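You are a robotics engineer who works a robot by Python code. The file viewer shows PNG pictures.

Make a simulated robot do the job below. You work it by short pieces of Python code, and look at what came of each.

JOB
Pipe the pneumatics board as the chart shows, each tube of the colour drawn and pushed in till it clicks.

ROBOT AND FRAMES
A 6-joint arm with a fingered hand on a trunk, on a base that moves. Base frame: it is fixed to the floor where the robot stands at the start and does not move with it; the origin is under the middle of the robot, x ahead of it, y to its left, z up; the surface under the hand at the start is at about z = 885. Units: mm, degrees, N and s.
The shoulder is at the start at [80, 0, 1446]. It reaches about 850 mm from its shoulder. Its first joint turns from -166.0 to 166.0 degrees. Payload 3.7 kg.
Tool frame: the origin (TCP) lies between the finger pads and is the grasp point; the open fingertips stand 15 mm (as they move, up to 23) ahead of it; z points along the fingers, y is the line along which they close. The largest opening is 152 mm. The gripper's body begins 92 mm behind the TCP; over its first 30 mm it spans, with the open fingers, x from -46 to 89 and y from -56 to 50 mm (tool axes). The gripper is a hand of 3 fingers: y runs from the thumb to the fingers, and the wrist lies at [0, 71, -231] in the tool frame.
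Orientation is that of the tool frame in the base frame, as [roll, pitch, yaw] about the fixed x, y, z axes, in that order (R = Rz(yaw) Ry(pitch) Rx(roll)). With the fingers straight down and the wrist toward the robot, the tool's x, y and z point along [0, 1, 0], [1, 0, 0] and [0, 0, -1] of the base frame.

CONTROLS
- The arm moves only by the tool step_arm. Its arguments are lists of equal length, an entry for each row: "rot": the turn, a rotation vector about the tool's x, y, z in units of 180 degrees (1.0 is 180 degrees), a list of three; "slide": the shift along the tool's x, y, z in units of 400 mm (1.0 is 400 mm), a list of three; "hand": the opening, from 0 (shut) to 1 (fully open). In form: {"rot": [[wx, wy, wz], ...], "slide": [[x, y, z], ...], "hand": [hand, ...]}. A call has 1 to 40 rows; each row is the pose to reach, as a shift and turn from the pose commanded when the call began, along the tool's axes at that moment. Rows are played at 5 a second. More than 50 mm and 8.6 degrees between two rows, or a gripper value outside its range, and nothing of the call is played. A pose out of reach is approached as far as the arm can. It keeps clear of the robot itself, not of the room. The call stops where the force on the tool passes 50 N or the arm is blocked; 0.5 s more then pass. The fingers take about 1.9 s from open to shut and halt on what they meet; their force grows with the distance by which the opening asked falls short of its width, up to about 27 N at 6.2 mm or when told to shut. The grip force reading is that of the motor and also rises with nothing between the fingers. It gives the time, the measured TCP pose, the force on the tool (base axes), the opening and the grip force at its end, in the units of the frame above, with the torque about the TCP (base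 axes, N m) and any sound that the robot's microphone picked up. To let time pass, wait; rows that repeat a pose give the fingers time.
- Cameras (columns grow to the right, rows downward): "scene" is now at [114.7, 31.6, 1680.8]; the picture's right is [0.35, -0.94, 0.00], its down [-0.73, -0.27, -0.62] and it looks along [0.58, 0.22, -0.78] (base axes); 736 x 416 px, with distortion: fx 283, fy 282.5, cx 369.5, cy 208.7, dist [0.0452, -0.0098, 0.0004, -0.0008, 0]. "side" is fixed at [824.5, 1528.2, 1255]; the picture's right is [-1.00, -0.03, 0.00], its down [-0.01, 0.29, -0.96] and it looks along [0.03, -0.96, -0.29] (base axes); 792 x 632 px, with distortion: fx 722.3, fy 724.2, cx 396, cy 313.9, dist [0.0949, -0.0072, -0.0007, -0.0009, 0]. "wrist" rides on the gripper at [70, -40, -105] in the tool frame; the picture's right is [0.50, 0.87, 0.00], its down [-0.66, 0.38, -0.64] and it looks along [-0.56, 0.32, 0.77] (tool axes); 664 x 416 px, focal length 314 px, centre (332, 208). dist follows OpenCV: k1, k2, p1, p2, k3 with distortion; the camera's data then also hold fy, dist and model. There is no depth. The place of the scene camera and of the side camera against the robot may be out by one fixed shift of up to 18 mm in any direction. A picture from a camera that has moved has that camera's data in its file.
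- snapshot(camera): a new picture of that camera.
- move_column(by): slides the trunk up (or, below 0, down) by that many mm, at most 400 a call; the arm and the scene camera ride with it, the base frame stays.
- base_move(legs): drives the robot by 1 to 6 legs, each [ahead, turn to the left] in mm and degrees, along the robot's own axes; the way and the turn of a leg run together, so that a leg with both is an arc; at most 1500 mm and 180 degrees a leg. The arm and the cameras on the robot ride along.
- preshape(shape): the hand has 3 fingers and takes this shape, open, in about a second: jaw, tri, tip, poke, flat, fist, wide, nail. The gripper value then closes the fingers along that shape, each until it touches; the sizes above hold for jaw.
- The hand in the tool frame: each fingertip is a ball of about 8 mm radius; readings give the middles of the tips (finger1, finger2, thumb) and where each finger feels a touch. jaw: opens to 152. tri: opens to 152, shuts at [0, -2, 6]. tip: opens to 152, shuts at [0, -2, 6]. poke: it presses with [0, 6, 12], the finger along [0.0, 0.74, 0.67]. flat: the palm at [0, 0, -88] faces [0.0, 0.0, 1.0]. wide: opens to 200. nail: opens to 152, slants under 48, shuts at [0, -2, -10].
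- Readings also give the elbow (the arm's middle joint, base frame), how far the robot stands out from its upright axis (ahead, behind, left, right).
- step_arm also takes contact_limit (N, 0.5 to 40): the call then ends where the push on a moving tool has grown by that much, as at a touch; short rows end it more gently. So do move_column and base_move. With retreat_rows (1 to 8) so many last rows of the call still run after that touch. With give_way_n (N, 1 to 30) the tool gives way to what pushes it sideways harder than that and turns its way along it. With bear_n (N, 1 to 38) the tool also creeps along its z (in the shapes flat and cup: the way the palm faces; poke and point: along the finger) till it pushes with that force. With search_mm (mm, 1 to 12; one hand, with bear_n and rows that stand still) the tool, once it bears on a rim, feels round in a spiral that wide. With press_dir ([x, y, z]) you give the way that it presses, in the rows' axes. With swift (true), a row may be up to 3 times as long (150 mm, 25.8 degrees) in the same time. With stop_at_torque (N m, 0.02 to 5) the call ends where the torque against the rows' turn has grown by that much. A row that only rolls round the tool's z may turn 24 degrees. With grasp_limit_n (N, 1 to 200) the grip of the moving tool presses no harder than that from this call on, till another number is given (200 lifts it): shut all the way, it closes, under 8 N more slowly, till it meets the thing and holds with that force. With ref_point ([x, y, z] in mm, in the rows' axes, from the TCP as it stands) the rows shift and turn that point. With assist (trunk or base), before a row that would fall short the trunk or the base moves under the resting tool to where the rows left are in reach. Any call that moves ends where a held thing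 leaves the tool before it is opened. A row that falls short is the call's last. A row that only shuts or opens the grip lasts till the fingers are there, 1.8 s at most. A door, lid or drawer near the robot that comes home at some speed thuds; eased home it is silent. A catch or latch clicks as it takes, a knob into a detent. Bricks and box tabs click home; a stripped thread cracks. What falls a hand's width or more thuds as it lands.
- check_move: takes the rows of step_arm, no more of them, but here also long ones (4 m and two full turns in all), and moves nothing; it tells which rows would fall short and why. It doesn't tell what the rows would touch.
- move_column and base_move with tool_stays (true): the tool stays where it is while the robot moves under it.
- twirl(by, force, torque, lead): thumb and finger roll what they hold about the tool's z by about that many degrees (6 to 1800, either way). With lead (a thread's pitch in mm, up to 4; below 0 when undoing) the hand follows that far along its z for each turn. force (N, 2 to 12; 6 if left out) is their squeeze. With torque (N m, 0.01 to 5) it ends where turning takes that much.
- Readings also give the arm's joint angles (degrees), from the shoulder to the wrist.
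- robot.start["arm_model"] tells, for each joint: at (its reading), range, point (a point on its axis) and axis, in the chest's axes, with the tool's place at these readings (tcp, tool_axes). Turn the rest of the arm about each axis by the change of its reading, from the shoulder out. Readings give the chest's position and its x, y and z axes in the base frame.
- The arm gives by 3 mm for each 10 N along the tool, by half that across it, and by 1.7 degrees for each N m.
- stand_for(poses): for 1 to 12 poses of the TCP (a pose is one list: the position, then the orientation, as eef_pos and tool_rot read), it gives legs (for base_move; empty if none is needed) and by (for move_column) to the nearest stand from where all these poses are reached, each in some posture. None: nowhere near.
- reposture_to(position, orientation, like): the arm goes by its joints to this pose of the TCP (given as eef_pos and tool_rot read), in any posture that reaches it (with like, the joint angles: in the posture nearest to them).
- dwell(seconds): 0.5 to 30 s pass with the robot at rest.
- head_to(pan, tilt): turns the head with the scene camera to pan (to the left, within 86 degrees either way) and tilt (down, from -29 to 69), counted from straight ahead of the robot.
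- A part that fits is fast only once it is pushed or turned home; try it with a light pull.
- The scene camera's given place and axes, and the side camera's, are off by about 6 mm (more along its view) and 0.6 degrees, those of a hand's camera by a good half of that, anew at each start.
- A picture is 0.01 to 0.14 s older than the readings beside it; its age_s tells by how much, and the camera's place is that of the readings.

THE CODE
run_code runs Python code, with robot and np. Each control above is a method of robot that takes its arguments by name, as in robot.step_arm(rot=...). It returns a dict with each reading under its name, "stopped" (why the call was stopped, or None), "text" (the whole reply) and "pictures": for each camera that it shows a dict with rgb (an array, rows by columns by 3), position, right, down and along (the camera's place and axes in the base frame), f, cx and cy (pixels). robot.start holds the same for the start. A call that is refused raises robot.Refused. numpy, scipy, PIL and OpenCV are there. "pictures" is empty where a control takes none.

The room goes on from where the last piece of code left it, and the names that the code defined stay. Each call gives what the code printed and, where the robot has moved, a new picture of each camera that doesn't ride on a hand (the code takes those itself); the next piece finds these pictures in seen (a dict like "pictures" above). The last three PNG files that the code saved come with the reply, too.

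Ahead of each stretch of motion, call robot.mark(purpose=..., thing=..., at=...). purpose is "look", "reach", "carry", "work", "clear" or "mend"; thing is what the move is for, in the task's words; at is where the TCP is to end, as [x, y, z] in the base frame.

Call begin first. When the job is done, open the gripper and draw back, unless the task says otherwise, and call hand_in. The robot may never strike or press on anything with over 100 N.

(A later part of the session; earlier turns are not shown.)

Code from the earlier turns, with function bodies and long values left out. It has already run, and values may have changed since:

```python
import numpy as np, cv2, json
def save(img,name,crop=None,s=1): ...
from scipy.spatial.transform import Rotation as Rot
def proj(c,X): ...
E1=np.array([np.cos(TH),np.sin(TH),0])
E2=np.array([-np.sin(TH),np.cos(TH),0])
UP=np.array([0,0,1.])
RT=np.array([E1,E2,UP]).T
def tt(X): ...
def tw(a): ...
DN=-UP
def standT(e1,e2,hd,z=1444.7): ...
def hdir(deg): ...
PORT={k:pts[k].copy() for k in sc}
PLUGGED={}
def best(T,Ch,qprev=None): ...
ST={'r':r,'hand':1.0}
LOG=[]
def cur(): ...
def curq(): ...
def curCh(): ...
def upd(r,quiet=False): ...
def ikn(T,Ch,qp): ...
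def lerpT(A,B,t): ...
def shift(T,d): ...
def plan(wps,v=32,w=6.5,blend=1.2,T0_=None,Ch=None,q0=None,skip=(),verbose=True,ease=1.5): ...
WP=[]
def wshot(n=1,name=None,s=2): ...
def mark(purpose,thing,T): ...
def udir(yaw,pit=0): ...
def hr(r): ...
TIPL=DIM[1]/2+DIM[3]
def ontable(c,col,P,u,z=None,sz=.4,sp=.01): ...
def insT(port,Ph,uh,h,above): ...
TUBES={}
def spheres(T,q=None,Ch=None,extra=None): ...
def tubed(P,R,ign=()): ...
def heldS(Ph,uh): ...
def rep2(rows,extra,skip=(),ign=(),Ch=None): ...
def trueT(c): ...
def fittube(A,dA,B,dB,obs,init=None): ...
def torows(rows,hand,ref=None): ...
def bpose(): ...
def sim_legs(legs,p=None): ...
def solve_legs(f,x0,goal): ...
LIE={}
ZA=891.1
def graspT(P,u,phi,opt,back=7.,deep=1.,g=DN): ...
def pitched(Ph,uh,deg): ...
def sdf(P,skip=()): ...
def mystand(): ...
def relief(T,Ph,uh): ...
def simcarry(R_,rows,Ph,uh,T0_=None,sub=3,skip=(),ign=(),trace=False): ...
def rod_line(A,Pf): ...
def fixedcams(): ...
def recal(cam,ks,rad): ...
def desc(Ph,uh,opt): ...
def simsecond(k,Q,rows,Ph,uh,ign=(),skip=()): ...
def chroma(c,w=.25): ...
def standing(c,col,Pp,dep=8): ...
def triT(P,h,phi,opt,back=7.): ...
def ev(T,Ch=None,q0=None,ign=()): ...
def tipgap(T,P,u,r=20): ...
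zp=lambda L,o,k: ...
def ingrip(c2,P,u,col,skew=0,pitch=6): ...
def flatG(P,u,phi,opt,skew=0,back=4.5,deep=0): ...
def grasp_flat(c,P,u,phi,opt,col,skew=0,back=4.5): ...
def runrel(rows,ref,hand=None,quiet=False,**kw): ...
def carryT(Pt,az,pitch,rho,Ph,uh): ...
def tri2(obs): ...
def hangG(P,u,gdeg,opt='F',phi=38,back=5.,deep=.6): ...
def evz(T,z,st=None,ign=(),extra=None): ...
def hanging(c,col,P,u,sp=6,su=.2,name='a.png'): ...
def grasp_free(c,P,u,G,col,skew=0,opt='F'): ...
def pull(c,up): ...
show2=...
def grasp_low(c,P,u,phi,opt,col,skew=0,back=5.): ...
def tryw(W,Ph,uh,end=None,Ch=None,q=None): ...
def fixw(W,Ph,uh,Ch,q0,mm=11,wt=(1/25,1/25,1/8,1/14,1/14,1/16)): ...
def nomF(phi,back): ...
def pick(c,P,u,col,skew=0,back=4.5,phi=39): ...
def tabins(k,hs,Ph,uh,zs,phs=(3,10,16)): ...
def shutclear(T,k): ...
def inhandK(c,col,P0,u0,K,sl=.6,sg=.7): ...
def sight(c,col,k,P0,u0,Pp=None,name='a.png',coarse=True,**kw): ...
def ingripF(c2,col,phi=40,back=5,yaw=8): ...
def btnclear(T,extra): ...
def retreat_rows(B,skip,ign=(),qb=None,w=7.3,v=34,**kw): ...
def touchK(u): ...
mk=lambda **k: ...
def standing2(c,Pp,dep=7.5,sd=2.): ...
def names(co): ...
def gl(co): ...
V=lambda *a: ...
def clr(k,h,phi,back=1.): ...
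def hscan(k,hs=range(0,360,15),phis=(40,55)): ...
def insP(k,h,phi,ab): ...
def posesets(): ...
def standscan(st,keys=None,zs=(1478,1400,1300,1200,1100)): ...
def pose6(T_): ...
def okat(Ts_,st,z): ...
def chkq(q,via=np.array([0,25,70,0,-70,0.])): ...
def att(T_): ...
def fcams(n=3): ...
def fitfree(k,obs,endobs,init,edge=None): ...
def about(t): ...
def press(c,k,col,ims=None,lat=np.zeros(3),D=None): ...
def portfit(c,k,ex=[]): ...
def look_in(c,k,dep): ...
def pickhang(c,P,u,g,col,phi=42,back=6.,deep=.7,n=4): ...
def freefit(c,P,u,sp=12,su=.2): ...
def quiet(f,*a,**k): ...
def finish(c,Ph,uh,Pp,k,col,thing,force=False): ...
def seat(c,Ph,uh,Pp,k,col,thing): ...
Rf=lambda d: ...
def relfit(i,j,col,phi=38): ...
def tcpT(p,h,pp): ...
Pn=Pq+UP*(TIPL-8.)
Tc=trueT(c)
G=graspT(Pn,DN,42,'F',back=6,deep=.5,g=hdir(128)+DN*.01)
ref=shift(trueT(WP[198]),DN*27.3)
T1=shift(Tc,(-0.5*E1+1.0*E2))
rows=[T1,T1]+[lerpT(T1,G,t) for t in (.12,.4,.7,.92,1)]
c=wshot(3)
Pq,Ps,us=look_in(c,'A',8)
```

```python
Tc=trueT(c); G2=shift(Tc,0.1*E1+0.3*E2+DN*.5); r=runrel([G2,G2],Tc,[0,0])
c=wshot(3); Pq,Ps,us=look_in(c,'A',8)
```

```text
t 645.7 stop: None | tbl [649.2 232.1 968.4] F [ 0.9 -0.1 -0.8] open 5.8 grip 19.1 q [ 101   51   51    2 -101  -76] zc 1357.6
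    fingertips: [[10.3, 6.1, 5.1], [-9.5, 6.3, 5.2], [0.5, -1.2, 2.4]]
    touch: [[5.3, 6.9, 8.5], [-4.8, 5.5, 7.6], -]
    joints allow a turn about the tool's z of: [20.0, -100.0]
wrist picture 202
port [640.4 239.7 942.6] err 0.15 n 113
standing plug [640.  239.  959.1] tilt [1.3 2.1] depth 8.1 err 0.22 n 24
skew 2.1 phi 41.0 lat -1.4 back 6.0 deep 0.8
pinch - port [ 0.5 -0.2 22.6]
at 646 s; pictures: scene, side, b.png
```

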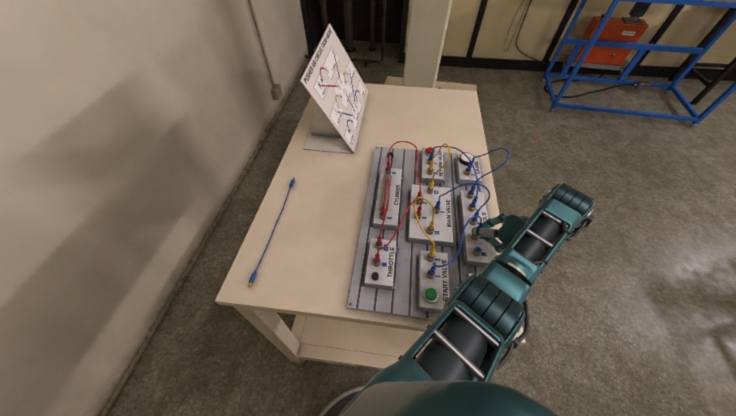

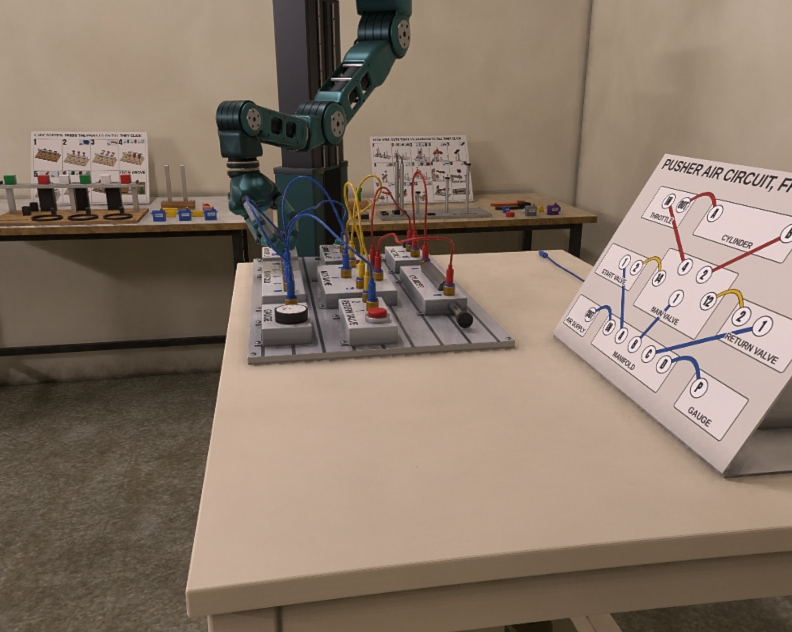

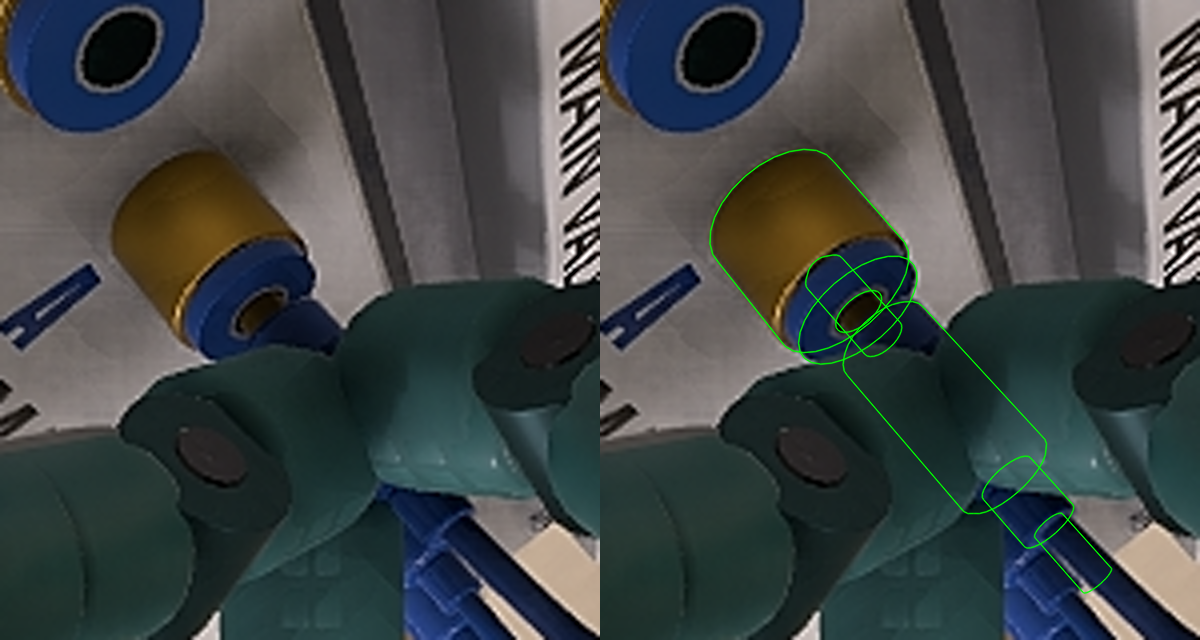

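```python
mark('work','blue tube, press plug home in manifold port A',Pq+UP*13)
c,ok=press(c,'A','b',lat=np.zeros(3),D=18.5); print(ok)
c=wshot(2); Pq=portfit(c,'A'); Ps,us=standing2(c,Pq,11.5)
```

```text
t 646.8 stop: None | tbl [648.8 230.8 955.3] F [-0.1 -3.8 13.2] open 5.7 grip 27.5 q [101  51  47   2 -97 -76] zc 1358.8
    fingertips: [[10.3, 6.1, 5.1], [-8.4, 5.1, 4.3], [0.7, 1.0, 0.6]]
    touch: [[5.9, 7.7, 9.8], -, -]
    joints allow a turn about the tool's z of: [20.0, -100.0]
    heard: snap
wrist picture 203
moved [  0.9  -0.4 -12.6]
t 647.7 stop: None | tbl [648.5 231.4 956. ] F [ 2.4 -2.8 -1.1] open 5.2 grip 27.1 q [100  51  48   2 -99 -76] zc 1358.6
    fingertips: [[10.3, 6.1, 5.1], [-10.1, 5.1, 5.3], [0.7, 1.0, 0.6]]
    touch: [[4.1, 7.6, 9.9], [-5.7, 6.4, 8.6], -]
    joints allow a turn about the tool's z of: [20.0, -100.0]
wrist picture 204
moved [-1.6  0.   0.8]
True
wrist picture 205
port [639.  240.  941.4] err 0.15 n 65
standing plug [639.  240.  953.9] tilt [0.2 0.3] depth 12.2 err 0.07 n 17
at 648 s; pictures: scene, side, b.png
```

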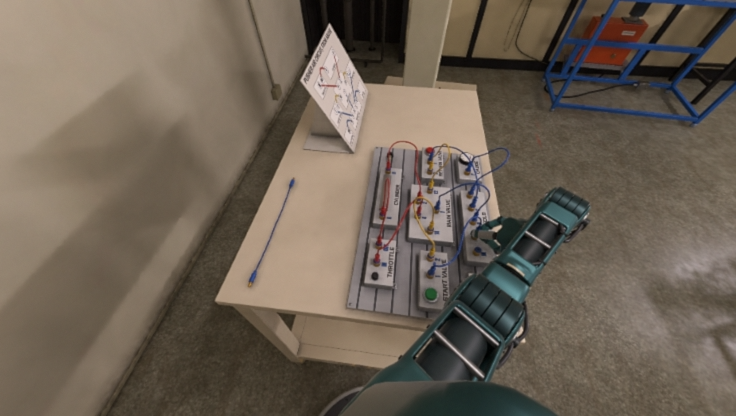

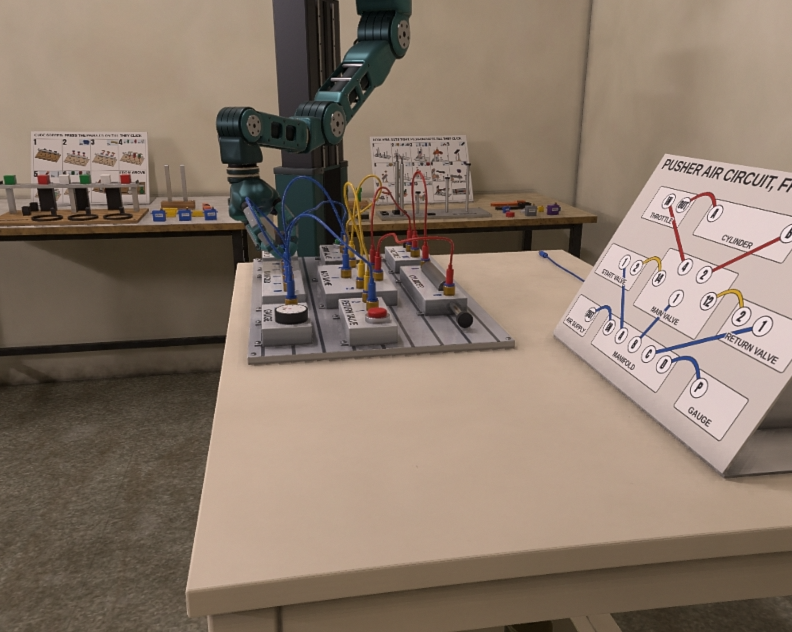

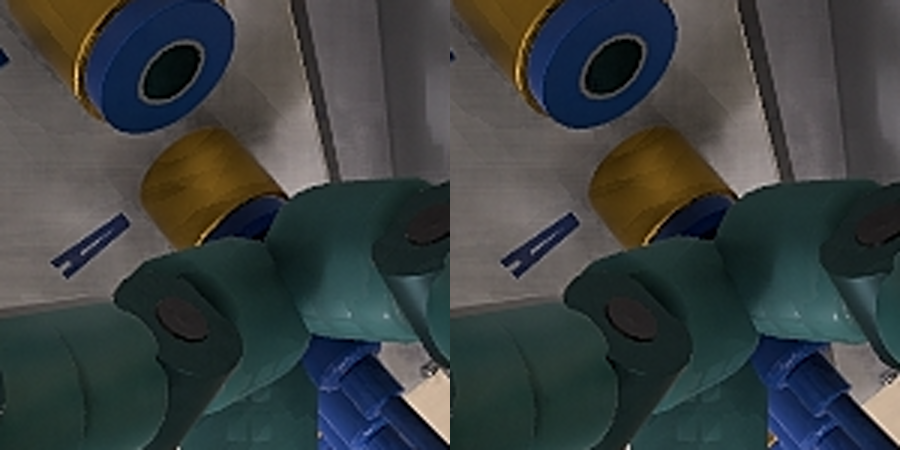

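```python
cs=fcams(4)
save(cs[0]['rgb'],'a.png',(400,190,530,320),7); save(cs[1]['rgb'],'b.png',(240,150,400,290),6)
```

```text
at 648 s; pictures: a.png, b.png
```

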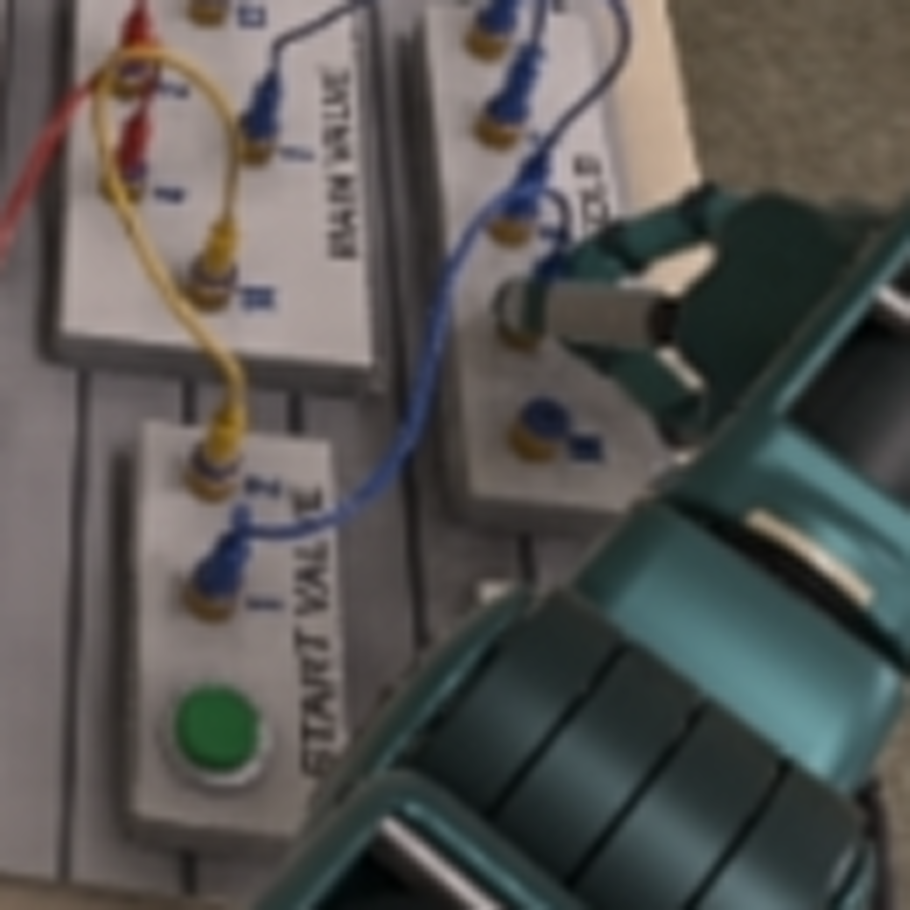

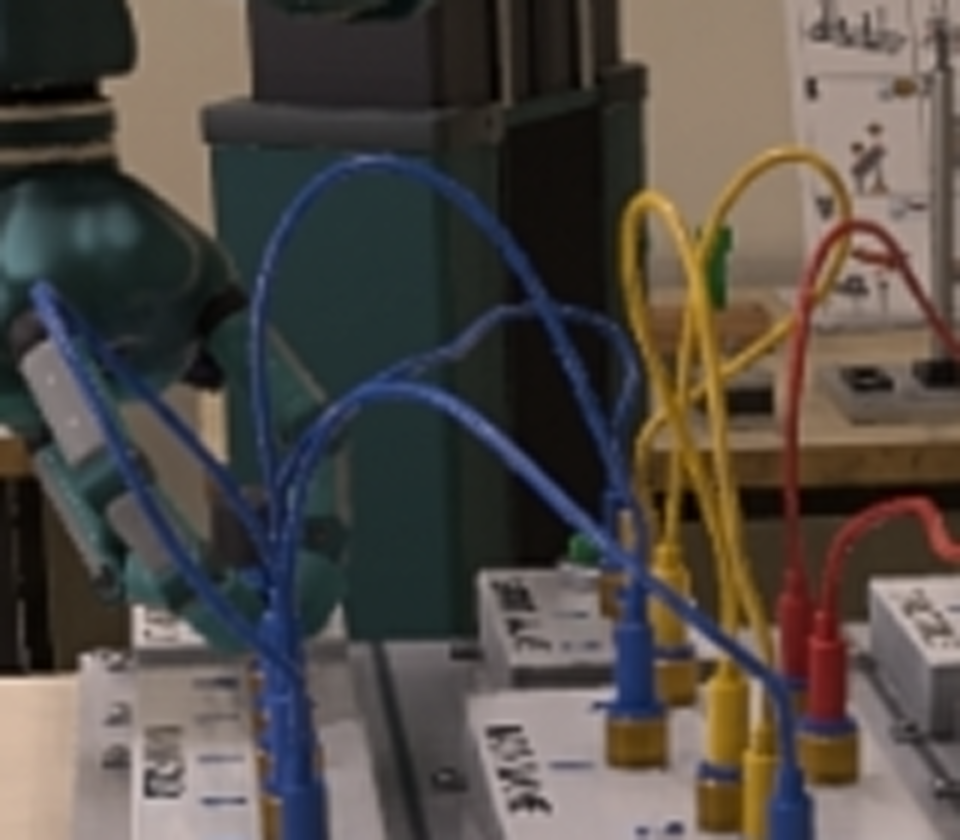

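```python
poly=zp([(243,520),(265,532),(320,525),(375,490),(410,430),(430,350),(445,280),(475,220),(520,190),(555,198),(565,230)],(400,190),7)
poly2=zp([(615,425),(632,375),(615,330),(570,312),(505,312),(455,352),(390,372),(330,415),(285,475)],(240,150),6)
Q=fittube(PORT['S1']+UP*31,UP,PORT['A']+UP*31,UP,[(cs[0],poly),(cs[1],poly2)])
TUBES.pop('b'); TUBES['b4']=Q; print(PLUGGED, list(TUBES))
hscan('SUP',range(120,270,5),phis=(35,42,50,57)); hscan('IN',range(0,360,10),phis=(25,42,50))
```

```text
tube [[520, 113, 974], [516, 98, 1008], [536, 94, 1024], [565, 118, 1024], [576, 159, 1022], [586, 197, 1025], [609, 231, 1023], [633, 243, 1003]] len 297 cost 27
{'TO': 'r', 'CA': 'r', 'CB': 'r', 'M2': 'r', 'M1': 'b', 'B': 'b', 'R2': 'y', 'M12': 'y', 'R1': 'b', 'C': 'b', 'P': 'b', 'D': 'b', 'TI': 'r', 'M4': 'r', 'S2': 'y', 'M14': 'y', 'S1': 'b', 'A': 'b'} ['r1', 'r2', 'b1', 'y1', 'b2', 'b3', 'r3', 'y2', 'b4']
SUP
  phi 35 120:0/50 125:3/54 130:6/58 135:8/62 140:7/66 145:7/70 150:6/74 155:6/77 160:6/80 165:6/78 170:6/75 175:6/71 180:6/67 185:7/63 190:8/59 195:9/55 200:11/51 205:12/47 210:14/43 215:16/39 220:18/35 225:20/32 230:22/28 235:22/25 240:23/23 245:23/20 250:21/18 255:18/16 260:16/15 265:15/9
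  phi 42 120:0/57 125:3/61 130:6/65 135:6/69 140:5/73 145:5/76 150:5/79 155:4/81 160:4/83 165:5/82 170:5/80 175:5/77 180:6/74 185:7/70 190:8/65 195:10/61 200:12/57 205:14/52 210:16/48 215:18/44 220:18/40 225:19/36 230:19/32 235:19/29 240:20/26 245:18/23 250:13/19 255:9/14 260:7/8 265:6/2
  phi 50 120:0/65 125:3/69 130:4/72 135:4/76 140:3/78 145:3/80 150:3/82 155:3/84 160:3/86 165:3/85 170:4/83 175:4/81 180:5/79 185:7/76 190:9/73 195:11/68 200:13/64 205:13/59 210:13/54 215:13/50 220:13/45 225:13/41 230:13/37 235:13/33 240:13/24 245:13/17 250:7/10 255:1/6
  phi 57 120:0/71 125:3/74 130:2/77 135:1/79 140:1/81 145:1/83 150:1/85 155:1/87 160:1/89 165:2/88 170:2/86 175:4/84 180:5/81 185:7/79 190:8/75 195:8/71 200:8/68 205:7/64 210:8/60 215:9/55 220:8/50 225:5/46 230:4/37 235:4/29 240:4/19 245:4/10 250:4/3
IN
  phi 25 0:6/-4 10:8/-5 30:15/-5 50:24/-3 60:24/-1 70:24/0 80:24/-3 90:24/1 100:24/7 110:24/11 120:24/16 130:24/22 140:19/23 150:15/19 160:11/15 170:7/9 180:5/5 190:5/0 200:7/-5 220:15/-4 230:15/-2 320:15/-1 330:11/2 340:8/3 350:6/0
  phi 42 80:7/-5 90:6/9 100:8/14 110:15/20 120:19/28 130:18/35 140:18/30 150:18/25 160:16/20 170:11/15 180:7/11 190:4/5 200:3/0 210:5/-5
  phi 50 110:10/26 120:10/34 130:13/38 140:13/33 150:13/27 160:13/22 170:13/17 180:8/12 190:4/8 200:2/1 210:2/-3 240:6/-4 320:5/-2
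at 648 s; pictures: none, as the robot has not moved
```

```python
print(bpose(),mystand())
def insset(k,h,phis=(40,52)): return [insT(PORT[k],*nomF(p,5.),h,ab) for p in phis for ab in (-24,12)]
PS={'SUP200':{200:insset('SUP',200)},'SUP210':{210:insset('SUP',210)},'SUP220':{220:insset('SUP',220)},
    'hang':{g:[hangG(V(600,-22,765),DN,g,phi=32,back=4,deep=4)] for g in (80,100,120)},
    'IN':{h:insset('IN',h,(22,42)) for h in (120,130,140)}}
for leg in ([-200,25],[-250,35],[-300,45],[-350,50],[-400,50],[-450,50]):
    p=sim_legs([leg])[-1]; print(leg,end=' '); standscan(tuple(p.round().tolist()),zs=(1478,1420,1360,1300))
```

```text
[ 444.4 -315.9  152.3] (np.float64(441.195752812464), np.float64(-317.06476765372935), np.float64(152.3))
[-200, 25] (636.0, -368.0, 177.0) SUP200:-2(200,1300) SUP210:-99(None,None) SUP220:-99(None,None) hang:39(80,1478) IN:8(140,1420)
[-250, 35] (687.0, -359.0, 187.0) SUP200:5(200,1360) SUP210:-1(210,1300) SUP220:-99(None,None) hang:39(80,1478) IN:5(140,1420)
[-300, 45] (736.0, -342.0, 197.0) SUP200:2(200,1360) SUP210:5(210,1360) SUP220:0(220,1300) hang:40(80,1478) IN:8(120,1478)
[-350, 50] (783.0, -332.0, 202.0) SUP200:11(200,1420) SUP210:3(210,1360) SUP220:-2(220,1300) hang:40(80,1478) IN:7(120,1478)
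[-400, 50] (831.0, -334.0, 202.0) SUP200:11(200,1420) SUP210:4(210,1360) SUP220:-1(220,1300) hang:37(100,1478) IN:1(140,1420)
[-450, 50] (880.0, -336.0, 202.0) SUP200:12(200,1420) SUP210:5(210,1360) SUP220:0(220,1300) hang:28(100,1478) IN:4(140,1420)
at 648 s; pictures: none, as the robot has not moved
```

```python
def scan1(st,Ts,zs=range(1200,1481,20)):
    b_=(-99,None,None)
    for z in zs:
        Ch=standT(*st,z); rs=[best(T,Ch) for T in Ts]; m=min(r_[1] for r_ in rs)
        if m>b_[0]: b_=(m,z,[r_[0].round().astype(int).tolist() for r_ in rs])
    return b_
for st in ((687,-345,185),(736,-338,190),(783,-335,195),(840,-315,205),(900,-270,220)):
    for h in (195,205,215):
        m,z,qs=scan1(st,insset('SUP',h,(42,52))); print(st,h,round(m),z,None if qs is None else (qs[0],qs[3]))
print(ST['r']['stands out'] if 'stands out' in ST['r'] else [l for l in ST['r']['text'].split('\n') if 'stands' in l])
```

```text
(687, -345, 185) 195 12 1420 ([111, 40, 54, 2, -96, -121], [115, 46, 47, 10, -99, -124])
(687, -345, 185) 205 7 1380 ([110, 44, 55, 2, -101, -130], [113, 51, 44, 9, -103, -131])
(687, -345, 185) 215 3 1340 ([108, 49, 55, 1, -105, -138], [111, 57, 40, 8, -106, -139])
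(736, -338, 190) 195 13 1440 ([111, 38, 55, 2, -94, -116], [114, 42, 50, 11, -97, -119])
(736, -338, 190) 205 9 1400 ([110, 42, 56, 2, -99, -124], [113, 47, 48, 10, -102, -126])
(736, -338, 190) 215 5 1360 ([108, 46, 57, 1, -104, -133], [111, 53, 44, 9, -106, -134])
(783, -335, 195) 195 13 1440 ([110, 37, 56, 2, -94, -110], [114, 40, 53, 11, -98, -113])
(783, -335, 195) 205 11 1420 ([109, 41, 53, 2, -95, -119], [113, 46, 45, 10, -98, -122])
(783, -335, 195) 215 8 1380 ([108, 45, 53, 2, -100, -128], [111, 52, 42, 9, -102, -130])
(840, -315, 205) 195 16 1460 ([113, 35, 55, 2, -91, -103], [117, 37, 54, 11, -95, -106])
(840, -315, 205) 205 12 1440 ([112, 40, 51, 2, -92, -112], [116, 43, 47, 11, -95, -115])
(840, -315, 205) 215 10 1400 ([111, 44, 52, 2, -97, -121], [115, 49, 44, 10, -100, -123])
(900, -270, 220) 195 17 1480 ([119, 31, 58, 2, -90, -94], [123, 32, 60, 12, -93, -98])
(900, -270, 220) 205 16 1460 ([119, 35, 55, 2, -91, -104], [123, 38, 54, 11, -95, -107])
(900, -270, 220) 215 11 1440 ([118, 40, 51, 2, -92, -113], [122, 44, 46, 11, -95, -116])
[268.0, 268.0, 304.0, 630.0]
at 648 s; pictures: none, as the robot has not moved
```

```python
print(LIE['b1_l'] if not isinstance(LIE['b1_l'],np.ndarray) else tt(LIE['b1_l']))
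Pl=tw(np.array([75.3,404.2,ZA])); ul=udir(90)
print(proj(cs[0],[Pl,V(72,67,ZA)]))
save(cs[0]['rgb'],'a.png',(230,165,330,300),7)
for z in (1260,1230,1200,1170,1140):
    Ch=standT(*mystand(),z); out=[]
    for sk in (0,8,16):
        G=flatG(Pl,ul,39,'F',sk,4); o=[]
        for dz in (0,22):
            q,m=best(shift(G,UP*dz),Ch); o.append(round(m))
        if q is not None:
            q,m=best(G,Ch)
            if q is not None: P_,R_=spheres(G,q,Ch); o.append(q.round().astype(int).tolist()); o.append(round((sdf(P_[-4:])-R_[-4:]).min())); o.append(round(tubed(P_,R_).min()))
        out.append((sk,o))
    print(z,out)
for i in range(len(LOG)-1,len(LOG)-32,-1):
    l=LOG[i]
    if 'eef_pos' in l and 590<l['clock']<615: print(l['clock'],tt(l['eef_pos']).round(),l['joint angles'],l['chest position'][2])
```

```text
(array([477.7, 269.7, 891.2]), array([-0.2,  1. , -0. ]))
[[291.8 182.9]
 [252.  277. ]]
1260 [(0, [6, 17, [29, 53, 26, -109, -35, -68], 88, 191]), (8, [21, 28, [32, 46, 41, -102, -23, -78], 80, 167]), (16, [27, 33, [36, 43, 47, -100, -11, -81], 76, 148])]
1230 [(0, [20, 27, [29, 49, 40, -93, -33, -87], 76, 180]), (8, [30, 35, [32, 44, 50, -83, -22, -98], 66, 163]), (16, [35, 38, [36, 42, 55, -64, -12, -117], 58, 145])]
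1200 [(0, [28, 33, [29, 48, 48, -82, -33, -100], 57, 176]), (8, [36, 40, [32, 44, 56, -68, -24, -114], 43, 161]), (16, [34, 25, [36, 42, 61, -43, -16, -138], 35, 143])]
1170 [(0, [34, 38, [29, 48, 54, -73, -35, -111], 32, 175]), (8, [41, 39, [32, 45, 61, -57, -27, -127], 19, 161]), (16, [23, 17, [36, 43, 65, -33, -20, -149], 12, 144])]
1140 [(0, [39, 41, [29, 49, 59, -66, -37, -120], 9, 176]), (8, [37, 31, [32, 46, 65, -49, -30, -135], -1, 162]), (16, [16, 13, [36, 45, 69, -26, -25, -156], -8, 145])]
613.9 [530. 104. 985.] [100.7, 17.9, 0.0, 88.2, 5.0, -104.5, -91.0] 1473.2
604.6 [ 138.  379. 1080.] [34.4, 36.6, 0.0, 50.0, -98.8, -27.8, -80.6] 1473.3
601.9 [137. 377. 904.] [34.3, 36.8, 0.0, 49.5, -99.5, -27.9, -79.8] 1297.4
595.0 [137. 378. 924.] [34.2, 36.5, 0.0, 55.4, -86.6, -28.5, -94.0] 1296.8
592.3 [ 137.  378. 1105.] [34.2, 36.5, 0.0, 55.4, -86.6, -28.4, -94.1] 1478.5
at 648 s; pictures: a.png
```

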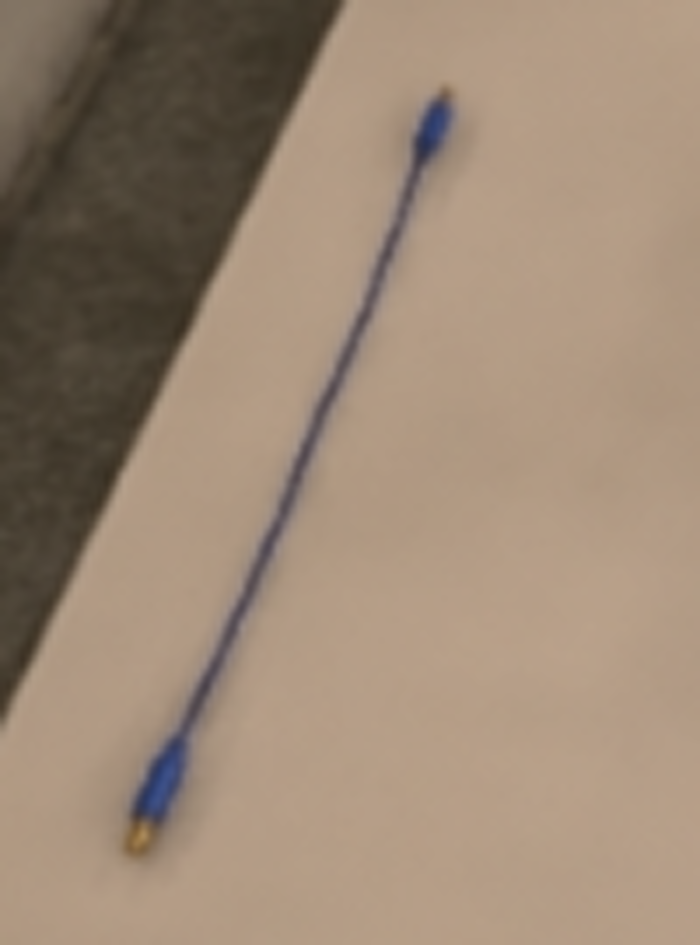

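```python
G=flatG(Pl,ul,39,'F',0,4); dzc=curCh()[2,3]-1232; B=shift(G,UP*(20+dzc)); qb,mb=best(B,curCh()); print(qb,mb,tt(B[:3,3]),dzc)
rows=retreat_rows(B,('A',),qb=qb,soft_vias=[(.2,V(665,190,1080)),(.55,V(400,300,1200))])
q=curq()
for i,T in enumerate(rows):
    q=ikn(T,curCh(),q)
    if i%2==0: print(i+1,tt(T[:3,3]).round().astype(int),q.round().astype(int))
print(robot.check_move(**torows(rows[:40],0))['text'][:200])
```

```text
[ 29.2  48.3  45.5 -86.  -33.2 -95.5] 25.50726043783117 [  74.8  397.7 1050.3] 126.59999999999991
rows 31 min margin 7@11 min clear 18@0 max dq 8 max step [37.4  8. ] end q [ 29  48  46 -86 -33 -95]
 path [[649, 231, 958], [667, 209, 990], [674, 190, 1036], [634, 199, 1101], [516, 250, 1130], [387, 301, 1120], [261, 350, 1096], [152, 384, 1069], [75, 398, 1050]]
 clear [6, 11, 13, 22, 33, 46, 57, 70, 83, 96, 107, 117, 128, 140, 135, 133, 135, 133, 136, 130, 128, 127, 131, 143, 158, 176, 177, 170, 164, 157, 151, 146, 145]
 tubes [10, 9, 9, 17, 23, 31, 36, 41, 42, 37, 33, 29, 27, 30, 40, 45, 39, 31, 41, 34, 28, 43, 68, 98, 124, 144, 158, 173, 188, 206, 223, 236, 239]
1 [649 231 958] [101  51  49   2 -99 -76]
3 [654 224 967] [ 101   50   52    2 -101  -77]
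5 [667 209 990] [ 101   52   54   -5 -105  -86]
7 [ 674  198 1011] [  99   56   53  -15 -106  -98]
9 [ 674  190 1036] [  95   59   52  -24 -107 -110]
11 [ 664  189 1066] [  90   62   51  -33 -107 -121]
13 [ 634  199 1101] [  83   65   50  -43 -108 -131]
15 [ 578  223 1124] [  73   66   50  -52 -108 -135]
17 [ 516  250 1130] [  64   66   49  -57 -107 -132]
19 [ 450  277 1127] [  56   65   49  -61 -104 -128]
21 [ 387  301 1120] [  48   63   49  -64  -99 -122]
23 [ 325  326 1110] [  42   61   49  -67  -92 -117]
25 [ 261  350 1096] [  36   57   49  -71  -81 -111]
27 [ 205  369 1082] [  32   54   49  -75  -69 -107]
29 [ 152  384 1069] [  30   51   48  -79  -56 -103]
31 [  99  396 1057] [ 29  49  46 -84 -41 -98]
33 [  75  398 1050] [ 29  48  46 -86 -33 -95]
every row is in reach
fingertips at the last pose, as now bent (base frame): [[488.0, 266.0, 1048.0], [468.0, 262.0, 1049.0], [478.0, 264.0, 1055.0]]
at 648 s; pictures: scene, side
```

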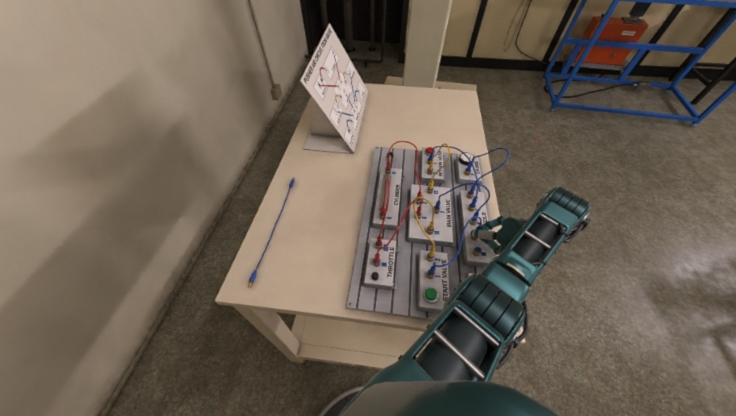

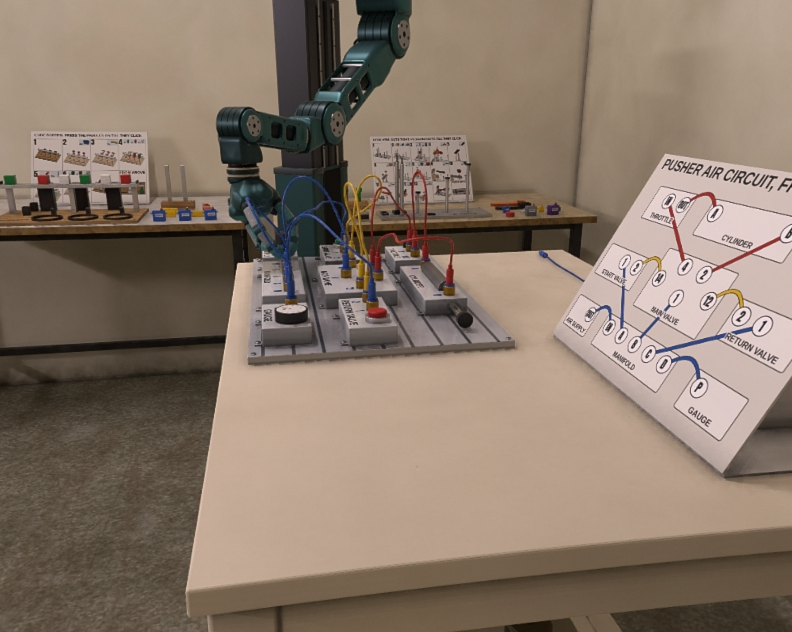

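```python
ref=shift(cur(),-1.0*E1+1.2*E2+UP*1.5)
mark('clear','blue tube, let go of the plug in manifold port A',rows[7][:3,3])
hs=[hr(15),hr(17),hr(19)]+[hr(21)]*(len(rows)-3)
mark('reach','last blue tube, far plug',shift(G,UP*20)[:3,3])
r=runrel(rows,ref,hs)
if not r['stopped']:
    dz=cur()[2,3]-(G[2,3]+20); print(dz); r=upd(robot.move_column(by=-float(dz)))
    c=wshot(3); P1,u1=ontable(c,'b',Pl,ul); show2(c,P1,u1)
```

```text
t 654.8 stop: None | tbl [  75.4  396.9 1054.8] F [0.  0.5 0.7] open 25.4 grip 0.0 q [ 29  48  47 -84 -33 -98] zc 1358.3
    fingertips: [[18.3, 11.1, 5.8], [-17.6, 10.5, 6.3], [-0.1, -22.6, 7.2]]
    joints allow a turn about the tool's z of: [40.0, -20.0]
131.0971312446594
t 656.8 stop: None | tbl [ 76.6 397.9 924.5] F [ 1.2 -0.1 -0.2] open 25.4 grip 0.0 q [ 29  48  47 -84 -33 -97] zc 1228.0
    fingertips: [[18.3, 11.1, 5.8], [-17.6, 10.5, 6.3], [-0.1, -22.6, 7.2]]
wrist picture 206
plug at [ 75.4 402.9 891.3] yaw 89.7 pitch -0.1 err 0.10 n 81
at 657 s; pictures: scene, side, a.png
```

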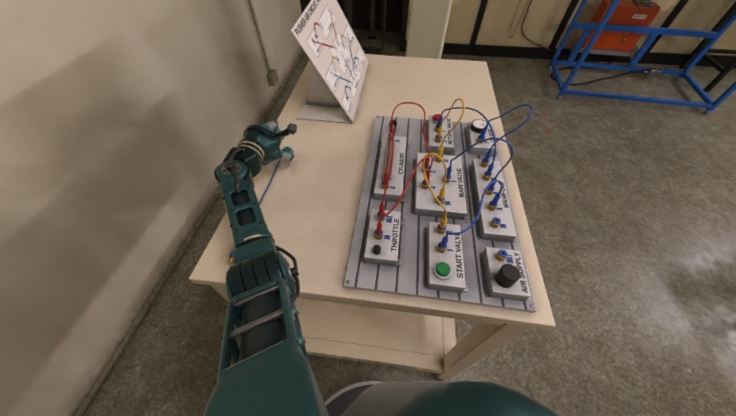

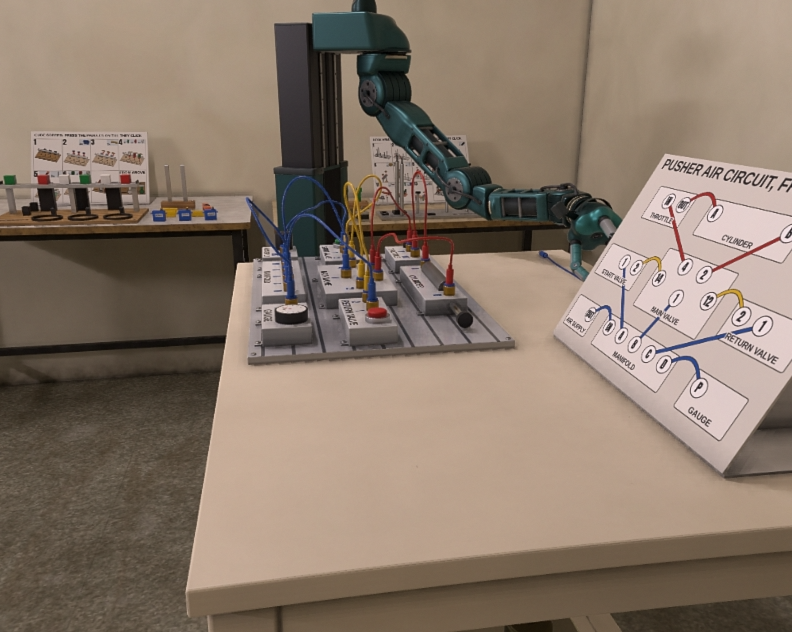

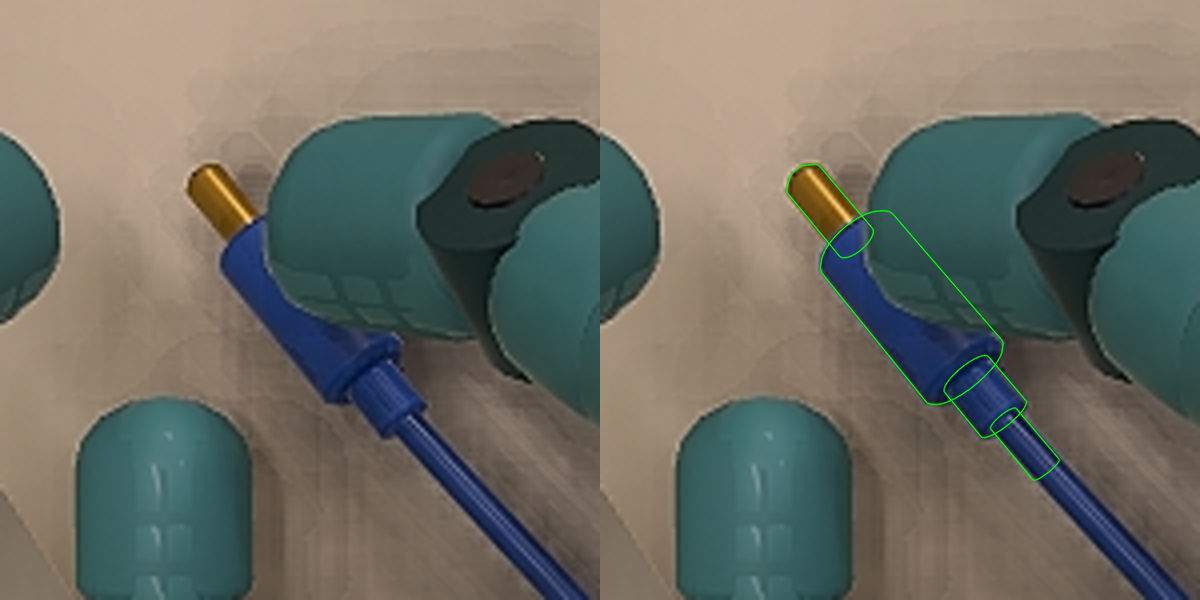

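```python
G=flatG(P1,u1,39,'F',0,4); mark('reach','last blue tube, far plug',G[:3,3])
c,Ph,uh=pick(c,P1,u1,'b',0,back=4,phi=39)
```

```text
('m21 c15 t180', [29, 49, 41, -92, -34, -89])
t 659.2 stop: None | tbl [ 73.  397.2 901.8] F [ 0.1 -0.2  3.3] open 18.5 grip 27.6 q [ 29  49  40 -93 -33 -87] zc 1228.0
    mean force: [-0.18, -0.3, 2.67]
    fingertips: [[11.0, 6.6, 2.0], [-9.9, 6.0, 3.5], [-0.7, -1.1, -2.9]]
    touch: [[6.3, 7.5, 7.0], [-5.4, 6.7, 7.1], -]
    joints allow a turn about the tool's z of: [20.0, -20.0]
wrist picture 207
in hand P [ 0.5  4.8 13. ] u [0.006, -0.647, 0.762] phi 40.3 tip [  0.7 -11.2  31.7] err 0.14 n 55 [0.3 0.2 0.5 0.7 0.5]
in hand P [ 0.5  4.8 13. ] u [0.006, -0.646, 0.763] tip [  0.6 -11.2  31.8] err 0.14 n 57 [0.3 0.2 0.5 0.7 0.5]
skew -0.4 phi 40.3 lat -0.4 back 4.6 deep 0.6
at 659 s; pictures: scene, side, a.png
```

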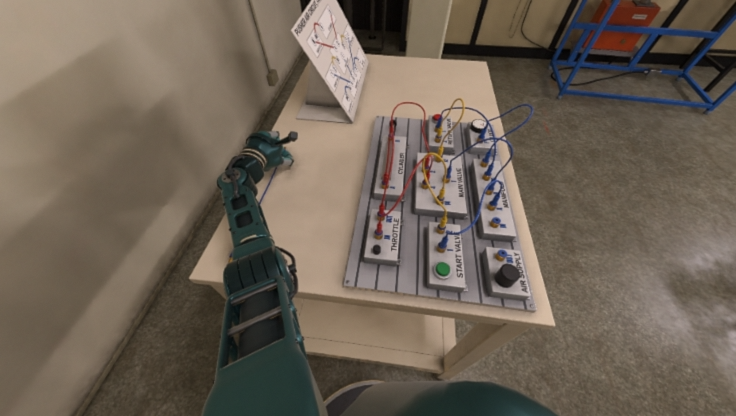

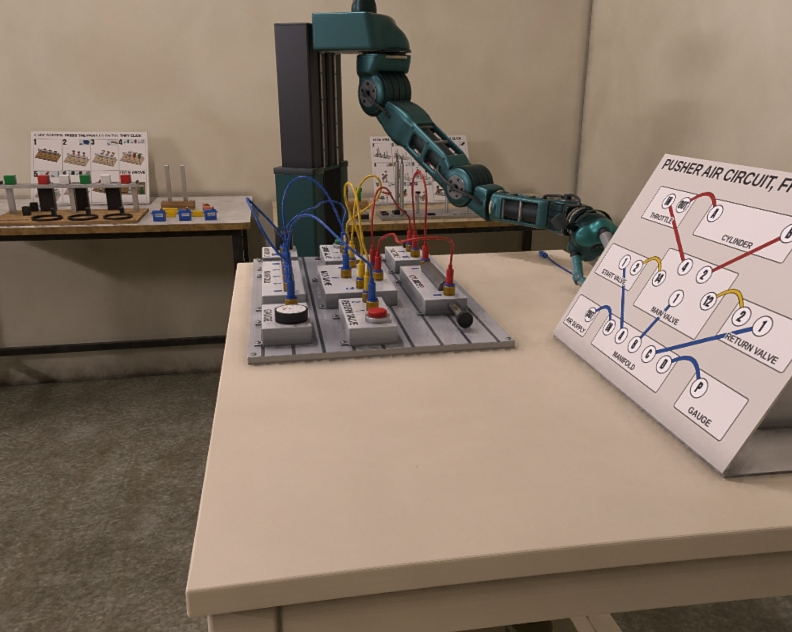

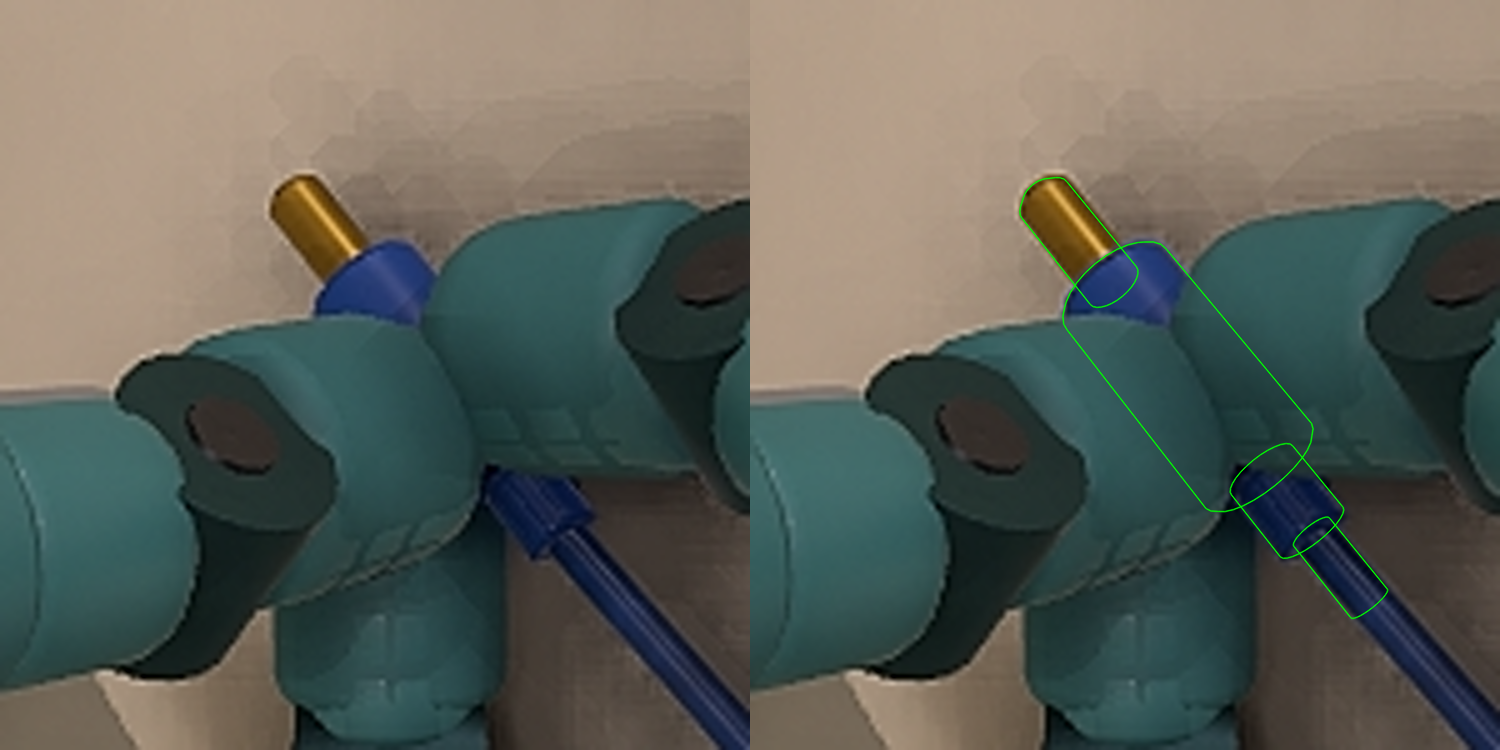

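```python
ZC=1415.; lift=ZC-curCh()[2,3]; Ch1=shift(curCh(),UP*lift); T1=shift(cur(),UP*lift); q1=curq()
leg=solve_legs(lambda a:[[a[0],a[1]]],[-350,45],np.array([785,-336,197.])); path=sim_legs(leg); print(leg,path[::4].round(0).tolist(),path[-1].round(0))
def Mb(p):
    a=standT(*bpose(),0); b=standT(*p,0); return b@np.linalg.inv(a)
Ch2=Mb(path[-1])@Ch1
Wa=[((125,300,1165),272,2,-32),((215,150,1240),280,8,-68)]
Wa=fixw(Wa,Ph,uh,Ch1,q1,mm=10,wt=(1/6,1/6,1/6,1/14,1/14,1/16)); Ta=tryw(Wa,Ph,uh,Ch=Ch1,q=q1)
qa=ikn(Ta[-1],Ch1,ikn(Ta[0],Ch1,q1)); T2=Mb(path[-1])@Ta[-1]; print('after base',tt(T2[:3,3]))
B=insT(PORT['SUP'],*pitched(Ph,uh,5),207,13)
Wb=[((420,-70,1235),320,16,-80),((530,-15,1175),312,32,-83),((605,25,1090),298,56,-83),((634,80,1020),289,79,-81)]
Wb=fixw(Wb,Ph,uh,Ch2,qa,mm=9,wt=(1/6,1/6,1/6,1/14,1/14,1/16)); Tb=tryw(Wb,Ph,uh,end=B,Ch=Ch2,q=qa)
```

```text
[[-351.5, 48.2]] [[460.0, -324.0, 155.0], [526.0, -348.0, 164.0], [595.0, -361.0, 174.0], [665.0, -363.0, 184.0], [735.0, -353.0, 193.0]] [ 785. -337.  200.]
((125.0, 300.0, 1165.0), 272.0, 2.0, -32.0) ([35, 25, 105, -34, -48, -123], 42)
((215.0, 151.0, 1240.0), 294.0, 5.0, -73.0) ([69, 11, 137, 33, -68, -124], 10)
after base [ 293.6 -188.3 1244.6]
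((420.0, -70.0, 1235.0), 326.0, 15.0, -81.0) ([100, 15, 138, 44, -85, -118], 9)
((530.0, -15.0, 1175.0), 312.0, 32.0, -83.0) ([116, 16, 135, 39, -100, -119], 12)
((605.0, 25.0, 1090.0), 298.0, 52.0, -84.0) ([120, 17, 122, 23, -106, -120], 9)
((634.0, 80.0, 1020.0), 290.0, 73.0, -80.0) ([116, 30, 92, 8, -106, -123], 9)
end ([115, 47, 49, 5, -98, -121], 17)
at 659 s; pictures: none, as the robot has not moved
```

```python
leg=[[-350.,46.]]; path=sim_legs(leg); print(path[-1]); Ch2=Mb(path[-1])@Ch1; T2=Mb(path[-1])@Ta[-1]
rowsA=plan([(T,'J') for T in Ta],T0_=T1,Ch=Ch1,q0=q1,blend=1.,w=6.5,v=30); rep2(rowsA,heldS(Ph,uh),(),(),Ch1)
rowsB=plan([(T,'J') for T in Tb]+[B],T0_=T2,Ch=Ch2,q0=qa,blend=1.,w=6.5,v=30,skip=('SUP',)); rep2(rowsB,heldS(Ph,uh),('SUP',),(),Ch2)
A_,dA_=relief(cur(),Ph,uh); R_=rod_line(A_,V(72,67,ZA))
rl=[shift(cur(),UP*z) for z in np.linspace(0,lift,9)[1:]]; rb=[Mb(p)@Ta[-1] for p in path]
Tp=cur()
for nm,rr in (('lift',rl),('A',rowsA),('base',rb),('B',rowsB+[shift(B,DN*25)])):
    print(nm); R_=simcarry(R_,rr,Ph,uh,T0_=Tp,skip=('SUP',),trace=True); Tp=rr[-1]
    print('  min clear of dangling tube',[round(sdf(X[6:],('SUP',)).min()) for X in R_.tr[::2]],[round(tubed(X[4:],np.zeros(len(X)-4)).min()) for X in R_.tr[::2]])
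print([tt(x).round().astype(int).tolist() for x in R_.X[::3]])
```

```text
[ 784.  -343.8  198.3]
rows 16 min margin 10@15 min clear 158@0 max dq 13 max step [31.1  7.1] end q [  69   11  137   33  -68 -124]
 path [[75, 397, 1090], [102, 385, 1111], [125, 346, 1142], [134, 300, 1171], [167, 278, 1178], [196, 247, 1193], [218, 197, 1221], [228, 152, 1243]]
 clear [146, 149, 158, 173, 198, 223, 246, 248, 232, 220, 211, 207, 208, 213, 216, 217]
rows 24 min margin 9@16 min clear 38@23 max dq 13 max step [30.   6.4] end q [ 113   48   47    5  -97 -122]
 path [[300, -174, 1245], [353, -116, 1242], [424, -67, 1238], [495, -26, 1203], [562, 5, 1156], [617, 34, 1093], [642, 81, 1034], [649, 110, 993]]
 clear [292, 285, 273, 259, 247, 239, 234, 221, 207, 195, 187, 180, 170, 159, 133, 106, 81, 61, 41, 27, 22, 24, 26, 26]
 tubes [265, 251, 231, 213, 199, 188, 182, 175, 170, 171, 171, 155, 133, 111, 94, 82, 69, 65, 62, 56, 52, 51, 51, 51]
lift
 free end [[72, 57, 891], [72, 62, 891], [72, 67, 891], [72, 75, 891], [72, 84, 891], [72, 95, 891], [72, 106, 891], [72, 122, 891]]
  min clear of dangling tube [2, 5, 5, 3] [322, 317, 313, 312]
A
 free end [[72, 124, 891], [73, 127, 891], [74, 129, 892], [74, 128, 893], [75, 128, 894], [76, 126, 895], [77, 125, 897], [78, 123, 898], [85, 128, 898], [100, 136, 899], [129, 144, 900], [166, 145, 902], [219, 126, 914], [237, 102, 927], [246, 83, 936], [249, 75, 938]]
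  min clear of dangling tube [2, 2, 2, 2, 2, 2, 15, 38] [311, 294, 271, 257, 229, 201, 162, 144]
base
 free end [[250, 63, 938], [252, 32, 938], [256, 0, 938], [263, -31, 938], [272, -61, 938], [284, -91, 938], [298, -120, 938], [315, -147, 938], [333, -173, 938], [354, -197, 938]]
  min clear of dangling tube [40, 39, 39, 50, 73, 99, 126, 152, 177, 201] [149, 163, 180, 199, 219, 240, 261, 283, 305, 326]
B
 free end [[370, -212, 938], [393, -188, 939], [434, -154, 940], [478, -128, 940], [521, -107, 924], [565, -92, 905], [602, -79, 879], [631, -66, 845], [653, -45, 813], [663, -17, 785], [667, -8, 772], [667, -12, 771], [667, -12, 761]]
  min clear of dangling tube [216, 193, 160, 135, 110, 93, 79, 65, 42, 13, 2, 2, 2] [338, 303, 257, 220, 195, 183, 178, 168, 140, 114, 99, 92, 92]
[[640, 109, 974], [648, 94, 997], [658, 64, 994], [664, 41, 974], [667, 23, 947], [669, 10, 918], [669, 1, 887], [670, -6, 855], [670, -10, 824], [670, -13, 792], [670, -16, 750]]
at 659 s; pictures: none, as the robot has not moved
```

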